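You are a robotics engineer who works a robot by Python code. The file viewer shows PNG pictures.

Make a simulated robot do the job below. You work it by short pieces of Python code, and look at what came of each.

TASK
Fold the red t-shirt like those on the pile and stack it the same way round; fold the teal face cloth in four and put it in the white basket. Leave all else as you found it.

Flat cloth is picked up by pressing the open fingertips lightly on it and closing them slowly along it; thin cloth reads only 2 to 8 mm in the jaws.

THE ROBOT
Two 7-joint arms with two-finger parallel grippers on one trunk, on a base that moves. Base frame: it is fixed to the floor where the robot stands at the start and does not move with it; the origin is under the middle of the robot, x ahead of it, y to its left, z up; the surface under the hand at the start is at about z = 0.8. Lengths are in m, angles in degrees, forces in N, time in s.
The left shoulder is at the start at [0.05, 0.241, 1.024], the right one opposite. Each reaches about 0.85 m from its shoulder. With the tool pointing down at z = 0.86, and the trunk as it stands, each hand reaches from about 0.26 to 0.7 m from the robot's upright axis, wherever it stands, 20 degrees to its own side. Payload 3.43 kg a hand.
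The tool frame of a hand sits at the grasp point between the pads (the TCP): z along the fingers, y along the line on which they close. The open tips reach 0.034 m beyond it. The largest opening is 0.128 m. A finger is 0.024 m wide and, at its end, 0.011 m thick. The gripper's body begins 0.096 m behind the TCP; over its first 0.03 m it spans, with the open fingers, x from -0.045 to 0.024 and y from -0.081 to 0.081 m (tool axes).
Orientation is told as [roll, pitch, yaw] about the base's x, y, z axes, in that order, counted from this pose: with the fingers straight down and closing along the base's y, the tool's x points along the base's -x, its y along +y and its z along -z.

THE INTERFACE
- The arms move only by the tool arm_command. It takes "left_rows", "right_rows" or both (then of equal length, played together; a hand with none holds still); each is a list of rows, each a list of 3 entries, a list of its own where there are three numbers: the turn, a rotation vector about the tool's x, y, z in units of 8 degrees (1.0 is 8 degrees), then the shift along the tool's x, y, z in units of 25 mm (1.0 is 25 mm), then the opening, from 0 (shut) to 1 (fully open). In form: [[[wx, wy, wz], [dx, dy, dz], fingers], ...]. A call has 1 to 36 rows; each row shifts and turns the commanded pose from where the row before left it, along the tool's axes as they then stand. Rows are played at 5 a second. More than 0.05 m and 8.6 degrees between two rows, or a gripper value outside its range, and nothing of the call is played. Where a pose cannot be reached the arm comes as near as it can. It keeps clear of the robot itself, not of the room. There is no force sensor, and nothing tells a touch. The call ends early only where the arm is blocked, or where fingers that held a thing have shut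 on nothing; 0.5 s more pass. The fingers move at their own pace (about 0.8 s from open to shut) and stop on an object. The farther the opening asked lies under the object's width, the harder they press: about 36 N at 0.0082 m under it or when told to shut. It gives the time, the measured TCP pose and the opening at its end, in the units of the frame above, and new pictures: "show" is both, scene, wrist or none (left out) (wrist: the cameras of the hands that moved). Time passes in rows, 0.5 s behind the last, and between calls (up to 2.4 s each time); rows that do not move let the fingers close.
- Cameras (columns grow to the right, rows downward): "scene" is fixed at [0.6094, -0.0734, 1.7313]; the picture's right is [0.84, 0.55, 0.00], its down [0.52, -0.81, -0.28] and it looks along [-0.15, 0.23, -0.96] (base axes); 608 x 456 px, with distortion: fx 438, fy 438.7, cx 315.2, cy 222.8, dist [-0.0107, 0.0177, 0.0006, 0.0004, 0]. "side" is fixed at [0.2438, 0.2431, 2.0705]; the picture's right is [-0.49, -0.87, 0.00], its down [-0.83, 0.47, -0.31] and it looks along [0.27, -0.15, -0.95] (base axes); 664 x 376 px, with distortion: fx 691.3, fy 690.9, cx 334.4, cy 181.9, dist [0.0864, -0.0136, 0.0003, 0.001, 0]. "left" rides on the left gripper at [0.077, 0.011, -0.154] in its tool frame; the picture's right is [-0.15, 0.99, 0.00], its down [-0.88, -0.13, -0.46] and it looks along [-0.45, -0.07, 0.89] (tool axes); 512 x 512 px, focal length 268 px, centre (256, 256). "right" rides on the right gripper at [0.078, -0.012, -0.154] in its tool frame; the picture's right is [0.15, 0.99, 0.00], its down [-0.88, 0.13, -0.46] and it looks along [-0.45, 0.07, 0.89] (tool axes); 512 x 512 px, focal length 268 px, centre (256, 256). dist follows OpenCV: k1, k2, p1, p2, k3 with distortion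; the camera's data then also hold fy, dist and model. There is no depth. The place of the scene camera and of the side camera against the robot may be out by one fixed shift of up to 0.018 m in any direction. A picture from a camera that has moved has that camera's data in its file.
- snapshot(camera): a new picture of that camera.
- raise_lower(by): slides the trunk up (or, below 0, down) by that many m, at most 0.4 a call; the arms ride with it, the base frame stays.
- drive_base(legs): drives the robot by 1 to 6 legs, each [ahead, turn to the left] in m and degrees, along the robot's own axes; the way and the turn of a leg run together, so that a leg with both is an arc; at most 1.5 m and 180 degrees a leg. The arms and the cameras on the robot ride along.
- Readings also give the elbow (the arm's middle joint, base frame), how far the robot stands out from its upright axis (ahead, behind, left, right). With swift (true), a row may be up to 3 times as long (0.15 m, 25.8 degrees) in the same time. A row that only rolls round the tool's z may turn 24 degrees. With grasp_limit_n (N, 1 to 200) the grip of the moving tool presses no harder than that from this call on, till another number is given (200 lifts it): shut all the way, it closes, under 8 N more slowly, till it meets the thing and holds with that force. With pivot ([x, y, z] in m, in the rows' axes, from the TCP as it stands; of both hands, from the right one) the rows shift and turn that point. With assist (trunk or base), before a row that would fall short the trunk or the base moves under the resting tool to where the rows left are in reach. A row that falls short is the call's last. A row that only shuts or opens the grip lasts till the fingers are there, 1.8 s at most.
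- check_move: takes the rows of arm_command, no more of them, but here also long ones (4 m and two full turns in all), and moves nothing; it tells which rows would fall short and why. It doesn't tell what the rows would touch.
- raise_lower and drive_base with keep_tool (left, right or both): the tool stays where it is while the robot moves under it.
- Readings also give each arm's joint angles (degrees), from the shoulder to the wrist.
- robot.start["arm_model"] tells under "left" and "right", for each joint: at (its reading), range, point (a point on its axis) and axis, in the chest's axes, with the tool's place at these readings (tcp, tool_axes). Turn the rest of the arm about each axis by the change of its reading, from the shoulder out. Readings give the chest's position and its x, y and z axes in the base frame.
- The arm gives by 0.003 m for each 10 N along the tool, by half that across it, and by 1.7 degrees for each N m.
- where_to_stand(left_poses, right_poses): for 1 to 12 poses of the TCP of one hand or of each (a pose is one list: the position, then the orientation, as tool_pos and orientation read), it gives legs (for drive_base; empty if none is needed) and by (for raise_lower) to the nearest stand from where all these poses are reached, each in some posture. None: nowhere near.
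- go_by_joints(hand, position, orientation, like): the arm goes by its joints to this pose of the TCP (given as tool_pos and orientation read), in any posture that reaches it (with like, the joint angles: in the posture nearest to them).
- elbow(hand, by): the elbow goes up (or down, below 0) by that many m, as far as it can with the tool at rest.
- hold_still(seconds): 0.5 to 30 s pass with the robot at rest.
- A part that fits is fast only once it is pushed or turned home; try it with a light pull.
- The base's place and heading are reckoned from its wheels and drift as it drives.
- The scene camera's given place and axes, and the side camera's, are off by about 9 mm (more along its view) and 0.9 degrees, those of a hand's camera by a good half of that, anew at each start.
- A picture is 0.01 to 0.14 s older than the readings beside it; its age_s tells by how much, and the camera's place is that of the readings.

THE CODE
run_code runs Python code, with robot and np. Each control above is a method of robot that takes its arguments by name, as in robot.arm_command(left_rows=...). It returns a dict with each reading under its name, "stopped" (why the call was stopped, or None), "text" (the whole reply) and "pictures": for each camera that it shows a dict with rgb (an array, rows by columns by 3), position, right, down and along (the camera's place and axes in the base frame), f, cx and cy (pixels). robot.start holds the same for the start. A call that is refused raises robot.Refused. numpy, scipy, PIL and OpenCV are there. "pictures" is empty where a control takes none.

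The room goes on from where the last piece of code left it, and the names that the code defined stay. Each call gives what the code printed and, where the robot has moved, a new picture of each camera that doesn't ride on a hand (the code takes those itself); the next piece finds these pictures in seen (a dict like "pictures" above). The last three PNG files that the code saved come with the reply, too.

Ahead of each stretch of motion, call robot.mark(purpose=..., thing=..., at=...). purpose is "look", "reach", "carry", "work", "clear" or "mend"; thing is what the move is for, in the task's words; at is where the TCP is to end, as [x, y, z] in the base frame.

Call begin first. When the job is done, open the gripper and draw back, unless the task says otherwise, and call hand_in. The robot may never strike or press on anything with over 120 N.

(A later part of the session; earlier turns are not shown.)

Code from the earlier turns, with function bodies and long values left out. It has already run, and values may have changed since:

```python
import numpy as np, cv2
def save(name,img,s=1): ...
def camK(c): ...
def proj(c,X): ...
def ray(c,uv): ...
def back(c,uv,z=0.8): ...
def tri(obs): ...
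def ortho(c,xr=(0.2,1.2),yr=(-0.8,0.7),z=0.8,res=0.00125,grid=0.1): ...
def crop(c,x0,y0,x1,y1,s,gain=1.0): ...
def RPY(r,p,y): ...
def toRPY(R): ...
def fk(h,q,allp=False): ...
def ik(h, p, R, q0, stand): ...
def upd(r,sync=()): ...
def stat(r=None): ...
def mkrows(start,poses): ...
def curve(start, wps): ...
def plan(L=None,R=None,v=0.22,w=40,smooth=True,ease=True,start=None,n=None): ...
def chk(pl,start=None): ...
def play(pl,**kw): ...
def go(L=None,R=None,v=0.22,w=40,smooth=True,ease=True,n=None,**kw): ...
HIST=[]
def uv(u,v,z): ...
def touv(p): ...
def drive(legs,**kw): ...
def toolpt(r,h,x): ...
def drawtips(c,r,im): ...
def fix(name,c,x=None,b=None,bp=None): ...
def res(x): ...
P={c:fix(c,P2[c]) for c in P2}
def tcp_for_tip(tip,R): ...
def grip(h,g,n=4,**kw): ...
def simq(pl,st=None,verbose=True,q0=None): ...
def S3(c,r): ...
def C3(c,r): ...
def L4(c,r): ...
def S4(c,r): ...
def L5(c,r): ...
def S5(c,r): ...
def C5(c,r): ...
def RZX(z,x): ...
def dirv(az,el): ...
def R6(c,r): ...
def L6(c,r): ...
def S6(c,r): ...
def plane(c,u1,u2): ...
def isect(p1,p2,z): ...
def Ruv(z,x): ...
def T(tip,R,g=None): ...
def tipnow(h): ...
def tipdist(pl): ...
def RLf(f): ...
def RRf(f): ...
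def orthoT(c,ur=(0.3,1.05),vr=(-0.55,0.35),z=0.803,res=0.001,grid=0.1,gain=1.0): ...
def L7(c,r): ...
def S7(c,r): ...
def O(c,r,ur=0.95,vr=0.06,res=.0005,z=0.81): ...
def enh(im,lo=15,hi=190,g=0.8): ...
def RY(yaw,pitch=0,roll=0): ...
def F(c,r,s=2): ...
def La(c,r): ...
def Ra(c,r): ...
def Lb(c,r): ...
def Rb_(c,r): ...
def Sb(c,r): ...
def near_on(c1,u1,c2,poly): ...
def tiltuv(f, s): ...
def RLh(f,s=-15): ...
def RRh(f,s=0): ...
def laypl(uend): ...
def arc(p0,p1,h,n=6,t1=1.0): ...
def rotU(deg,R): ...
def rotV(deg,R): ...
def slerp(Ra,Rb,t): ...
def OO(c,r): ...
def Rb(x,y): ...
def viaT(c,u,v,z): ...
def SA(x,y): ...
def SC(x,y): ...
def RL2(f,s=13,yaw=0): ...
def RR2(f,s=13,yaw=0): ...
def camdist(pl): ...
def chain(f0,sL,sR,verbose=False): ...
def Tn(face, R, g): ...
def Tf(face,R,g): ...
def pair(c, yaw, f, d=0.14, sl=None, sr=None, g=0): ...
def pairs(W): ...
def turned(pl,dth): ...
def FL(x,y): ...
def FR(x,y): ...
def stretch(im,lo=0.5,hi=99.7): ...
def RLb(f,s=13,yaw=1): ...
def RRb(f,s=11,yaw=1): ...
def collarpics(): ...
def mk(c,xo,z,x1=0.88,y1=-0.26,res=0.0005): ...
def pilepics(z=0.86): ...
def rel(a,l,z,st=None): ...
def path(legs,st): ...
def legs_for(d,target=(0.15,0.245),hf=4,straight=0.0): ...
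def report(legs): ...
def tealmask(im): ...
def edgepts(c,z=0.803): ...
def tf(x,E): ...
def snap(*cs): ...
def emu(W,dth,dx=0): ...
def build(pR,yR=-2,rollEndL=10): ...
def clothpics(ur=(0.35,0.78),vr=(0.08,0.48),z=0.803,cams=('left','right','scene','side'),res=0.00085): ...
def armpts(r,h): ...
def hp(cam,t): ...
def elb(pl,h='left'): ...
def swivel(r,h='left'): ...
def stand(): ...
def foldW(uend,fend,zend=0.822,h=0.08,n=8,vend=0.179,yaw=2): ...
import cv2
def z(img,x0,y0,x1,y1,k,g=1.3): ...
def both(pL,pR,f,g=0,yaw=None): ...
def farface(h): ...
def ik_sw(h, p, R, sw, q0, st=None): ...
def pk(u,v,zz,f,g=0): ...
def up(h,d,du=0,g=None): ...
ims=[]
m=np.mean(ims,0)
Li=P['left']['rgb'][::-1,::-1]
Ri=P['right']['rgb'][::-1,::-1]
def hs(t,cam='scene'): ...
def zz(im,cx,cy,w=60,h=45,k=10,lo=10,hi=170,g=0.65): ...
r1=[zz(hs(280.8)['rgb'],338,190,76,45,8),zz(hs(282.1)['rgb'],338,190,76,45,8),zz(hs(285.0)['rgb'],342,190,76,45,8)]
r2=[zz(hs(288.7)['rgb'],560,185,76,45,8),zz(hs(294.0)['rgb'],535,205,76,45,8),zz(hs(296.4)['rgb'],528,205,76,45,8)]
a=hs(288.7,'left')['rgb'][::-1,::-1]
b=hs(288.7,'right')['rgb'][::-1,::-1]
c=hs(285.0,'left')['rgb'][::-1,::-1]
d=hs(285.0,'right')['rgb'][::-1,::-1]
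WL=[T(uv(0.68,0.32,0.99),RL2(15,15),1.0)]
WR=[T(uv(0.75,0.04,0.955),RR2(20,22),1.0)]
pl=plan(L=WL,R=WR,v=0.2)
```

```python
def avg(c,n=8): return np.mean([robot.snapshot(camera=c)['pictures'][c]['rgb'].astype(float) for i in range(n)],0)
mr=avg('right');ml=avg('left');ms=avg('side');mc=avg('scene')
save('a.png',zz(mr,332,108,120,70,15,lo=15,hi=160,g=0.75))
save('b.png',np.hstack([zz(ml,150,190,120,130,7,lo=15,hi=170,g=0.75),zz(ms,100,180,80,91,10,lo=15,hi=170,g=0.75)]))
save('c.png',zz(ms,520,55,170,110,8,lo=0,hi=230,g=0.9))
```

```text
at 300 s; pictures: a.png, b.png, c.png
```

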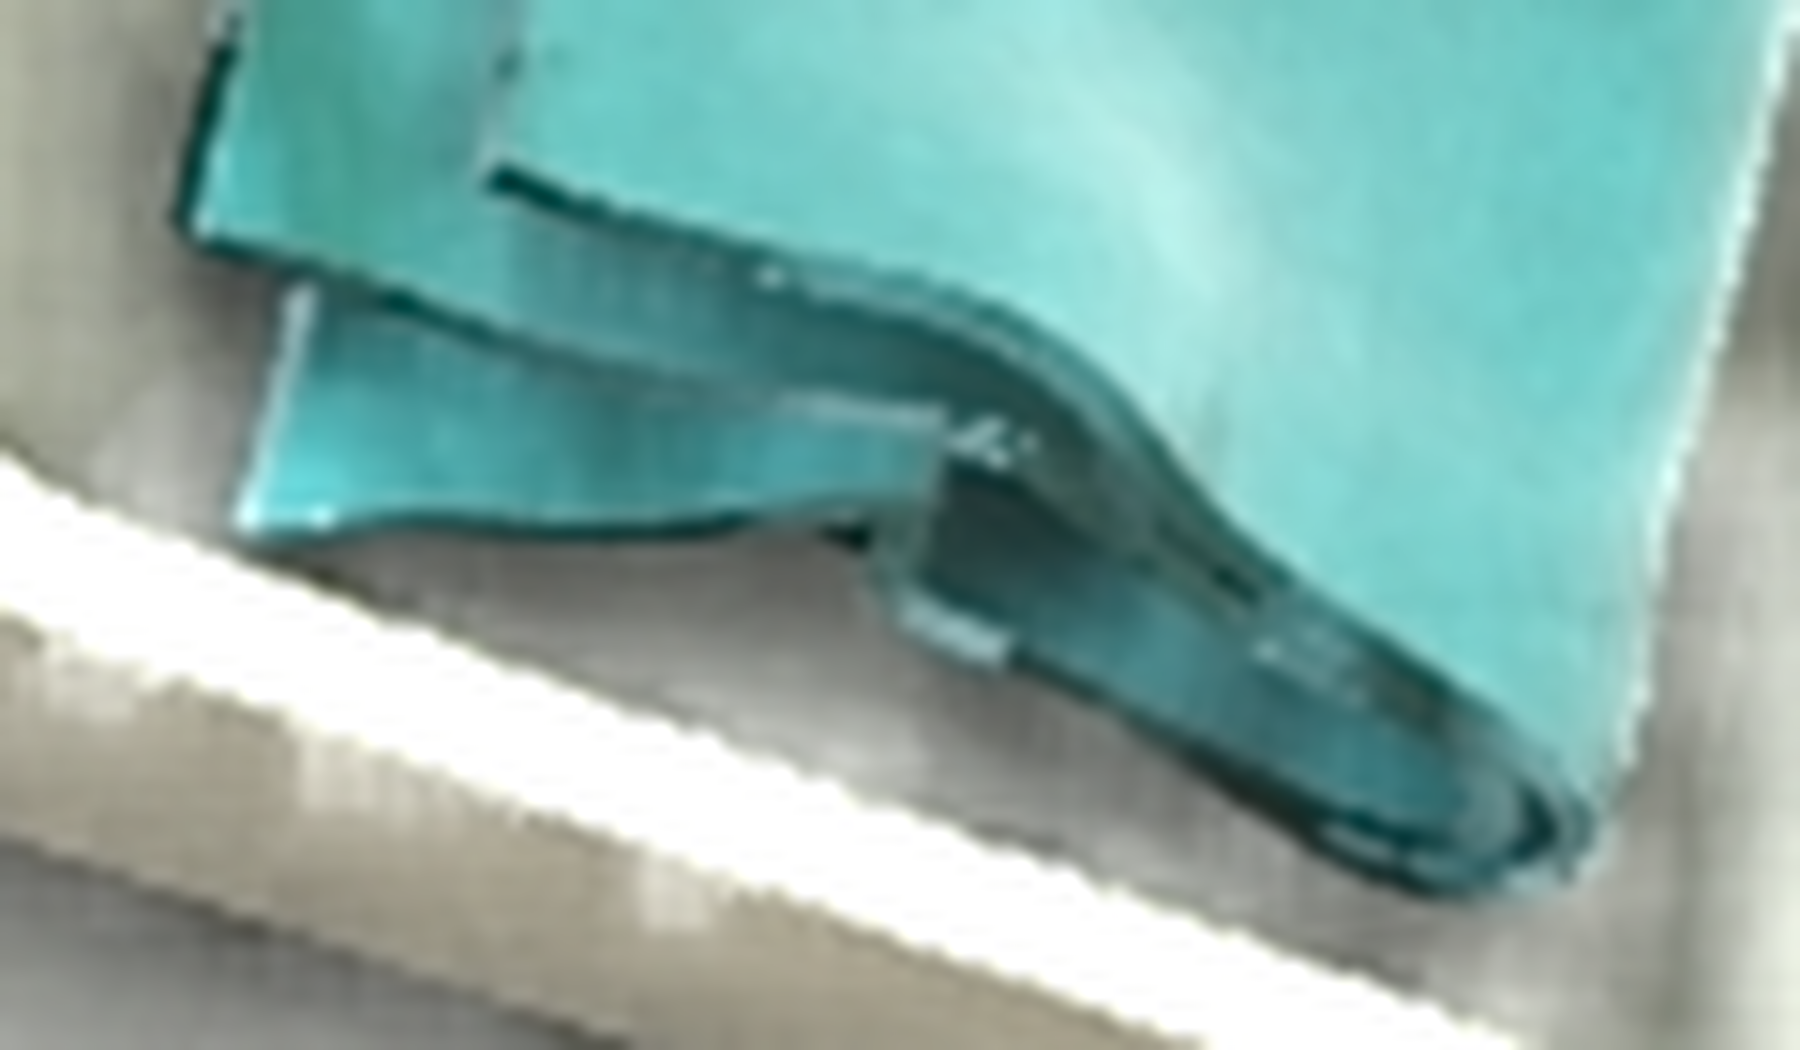

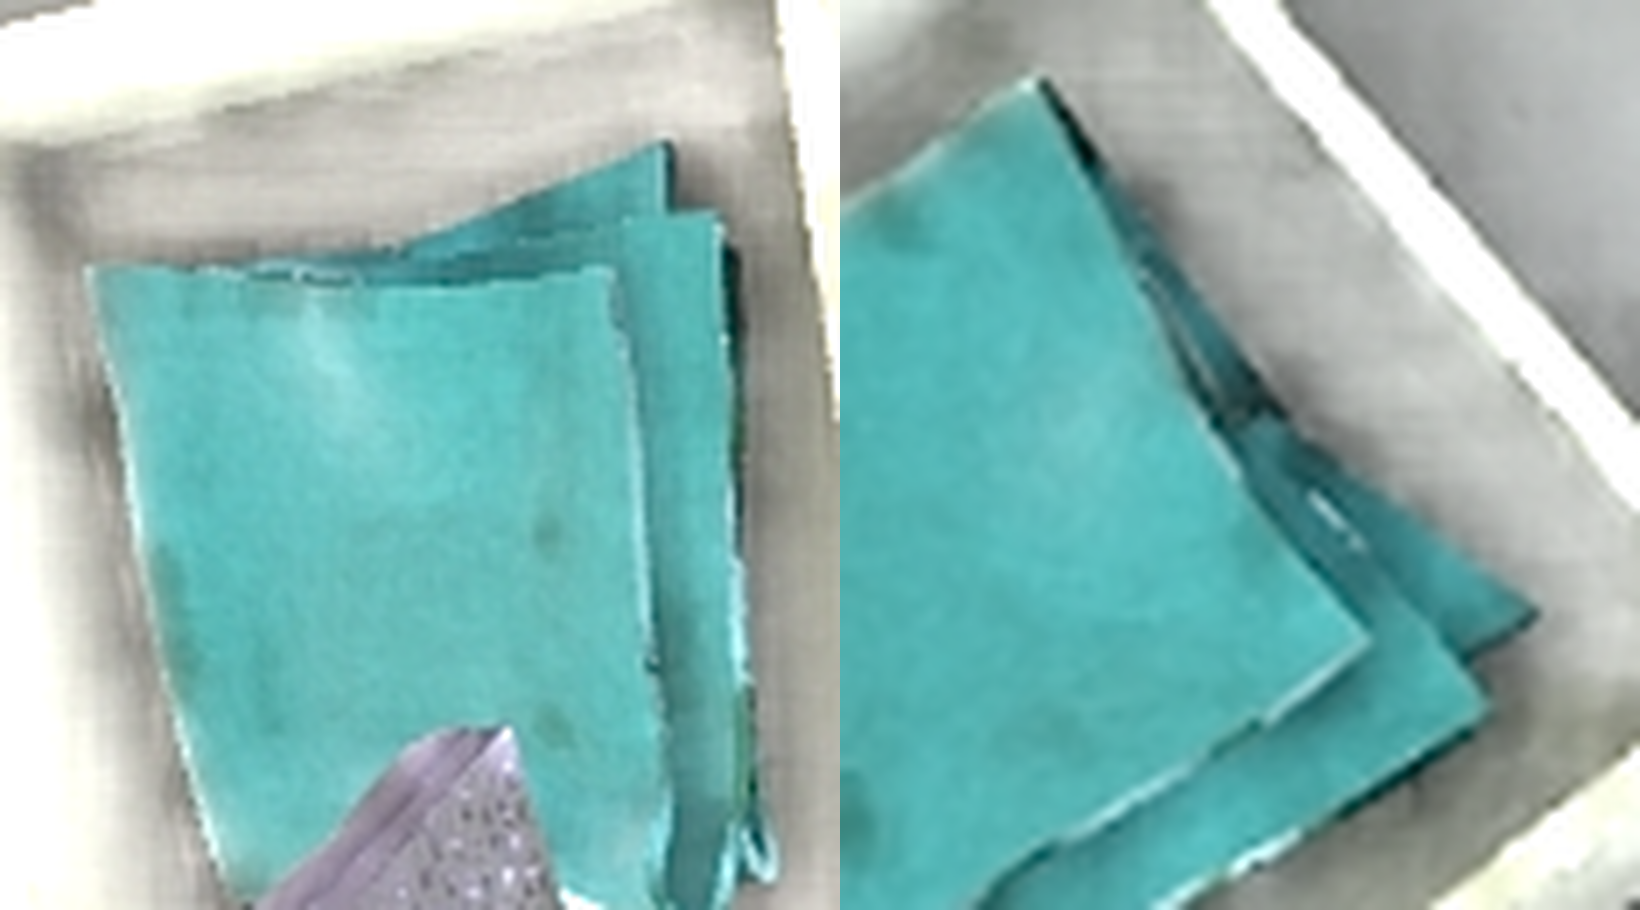

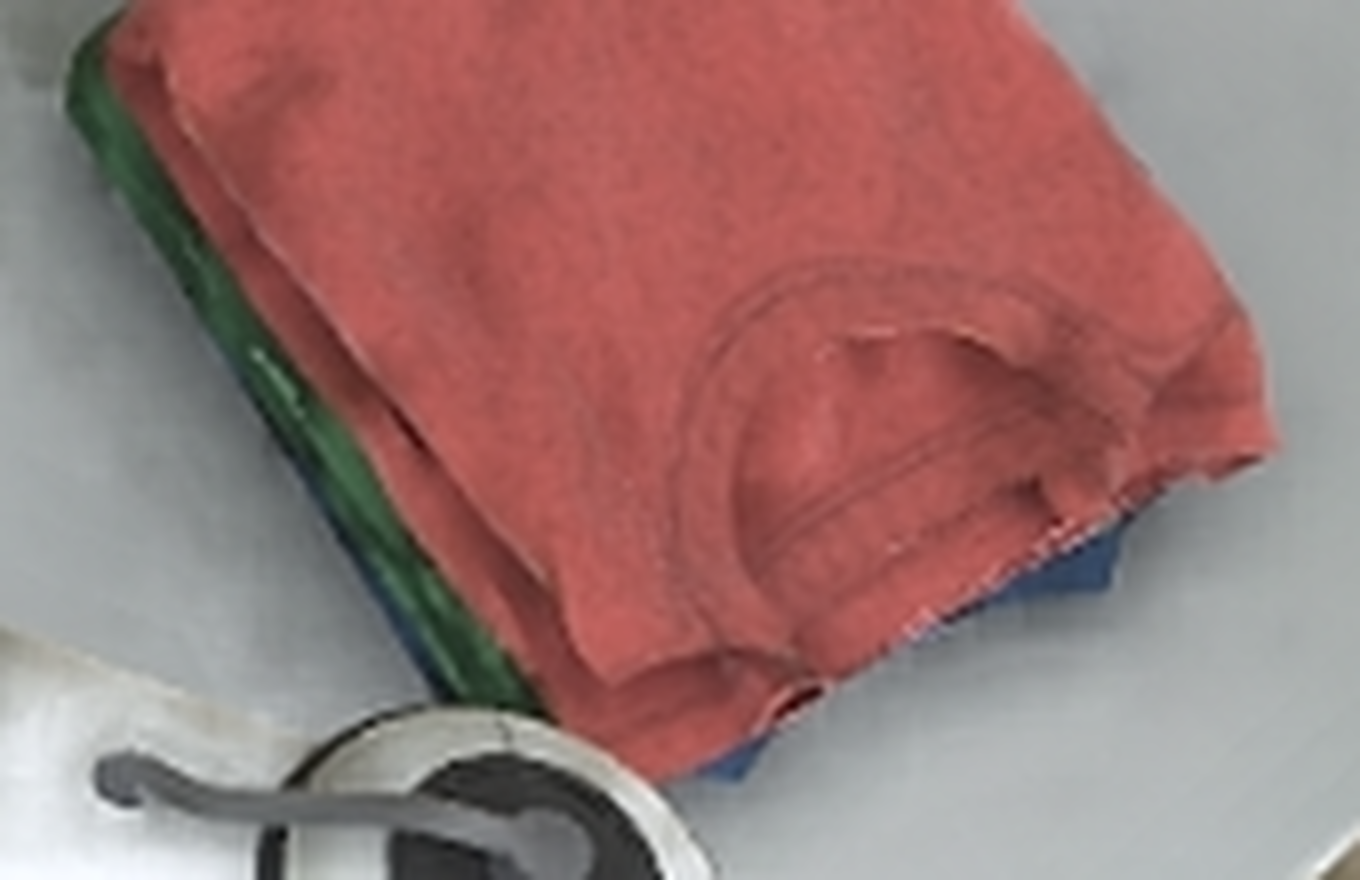

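```python
sp=robot.start['pictures']
print(list(sp))
h0=[raw for c,raw,r in HIST if c=='side'][0]
s0=sp['scene']['rgb'];d0=sp['side']['rgb'] if 'side' in sp else h0['rgb']
pad=lambda a:np.pad(a,((0,456-a.shape[0]),(0,0),(0,0)))
save('a.png',np.vstack([np.hstack([s0,pad(d0)]),np.hstack([mc.astype(np.uint8),pad(ms.astype(np.uint8))])]),1.4)
# cloth outline in the basket
im=orthoT(P['side'],(0.76,1.03),(0.15,0.43),z=0.825,res=0.001,grid=None,gain=1.0) if False else None
a=ms;mask=((a[...,1]-a[...,0]>35)&(a[...,2]-a[...,0]>30));mask[:,200:]=False
ys,xs=np.nonzero(mask);X=np.array([touv(p) for p in back(P['side'],np.c_[xs,ys].astype(float),0.825)])
print(X.min(0).round(3),X.max(0).round(3),cv2.minAreaRect((X[:,:2]*1000).astype(np.float32)))
```

```text
['scene', 'right', 'left', 'side']
[0.817 0.208 0.825] [0.979 0.365 0.825] ((899.5001220703125, 281.65869140625), (159.63751220703125, 155.34877014160156), 84.80912780761719)
at 300 s; pictures: a.png
```

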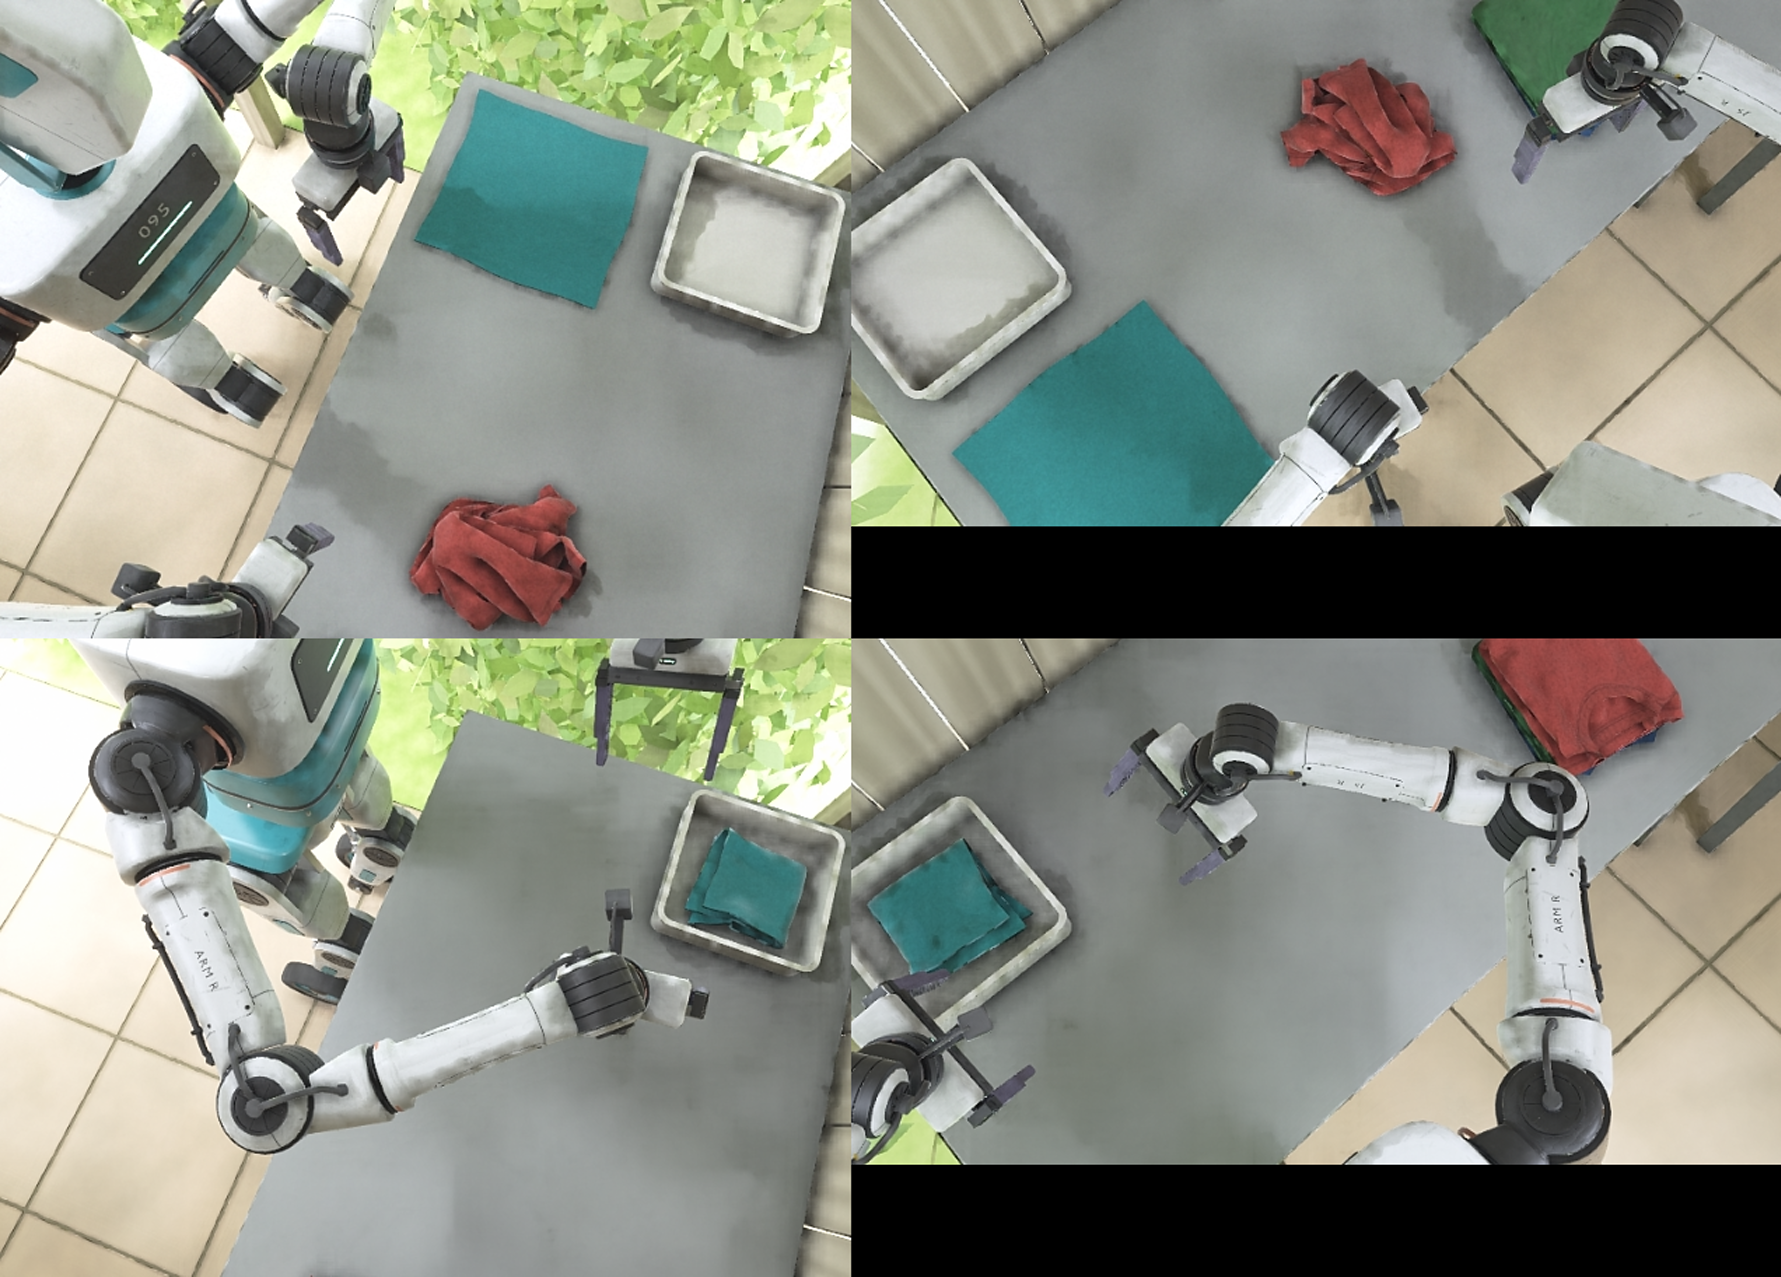

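Request:
hand_in()

```text
Handed in.
```

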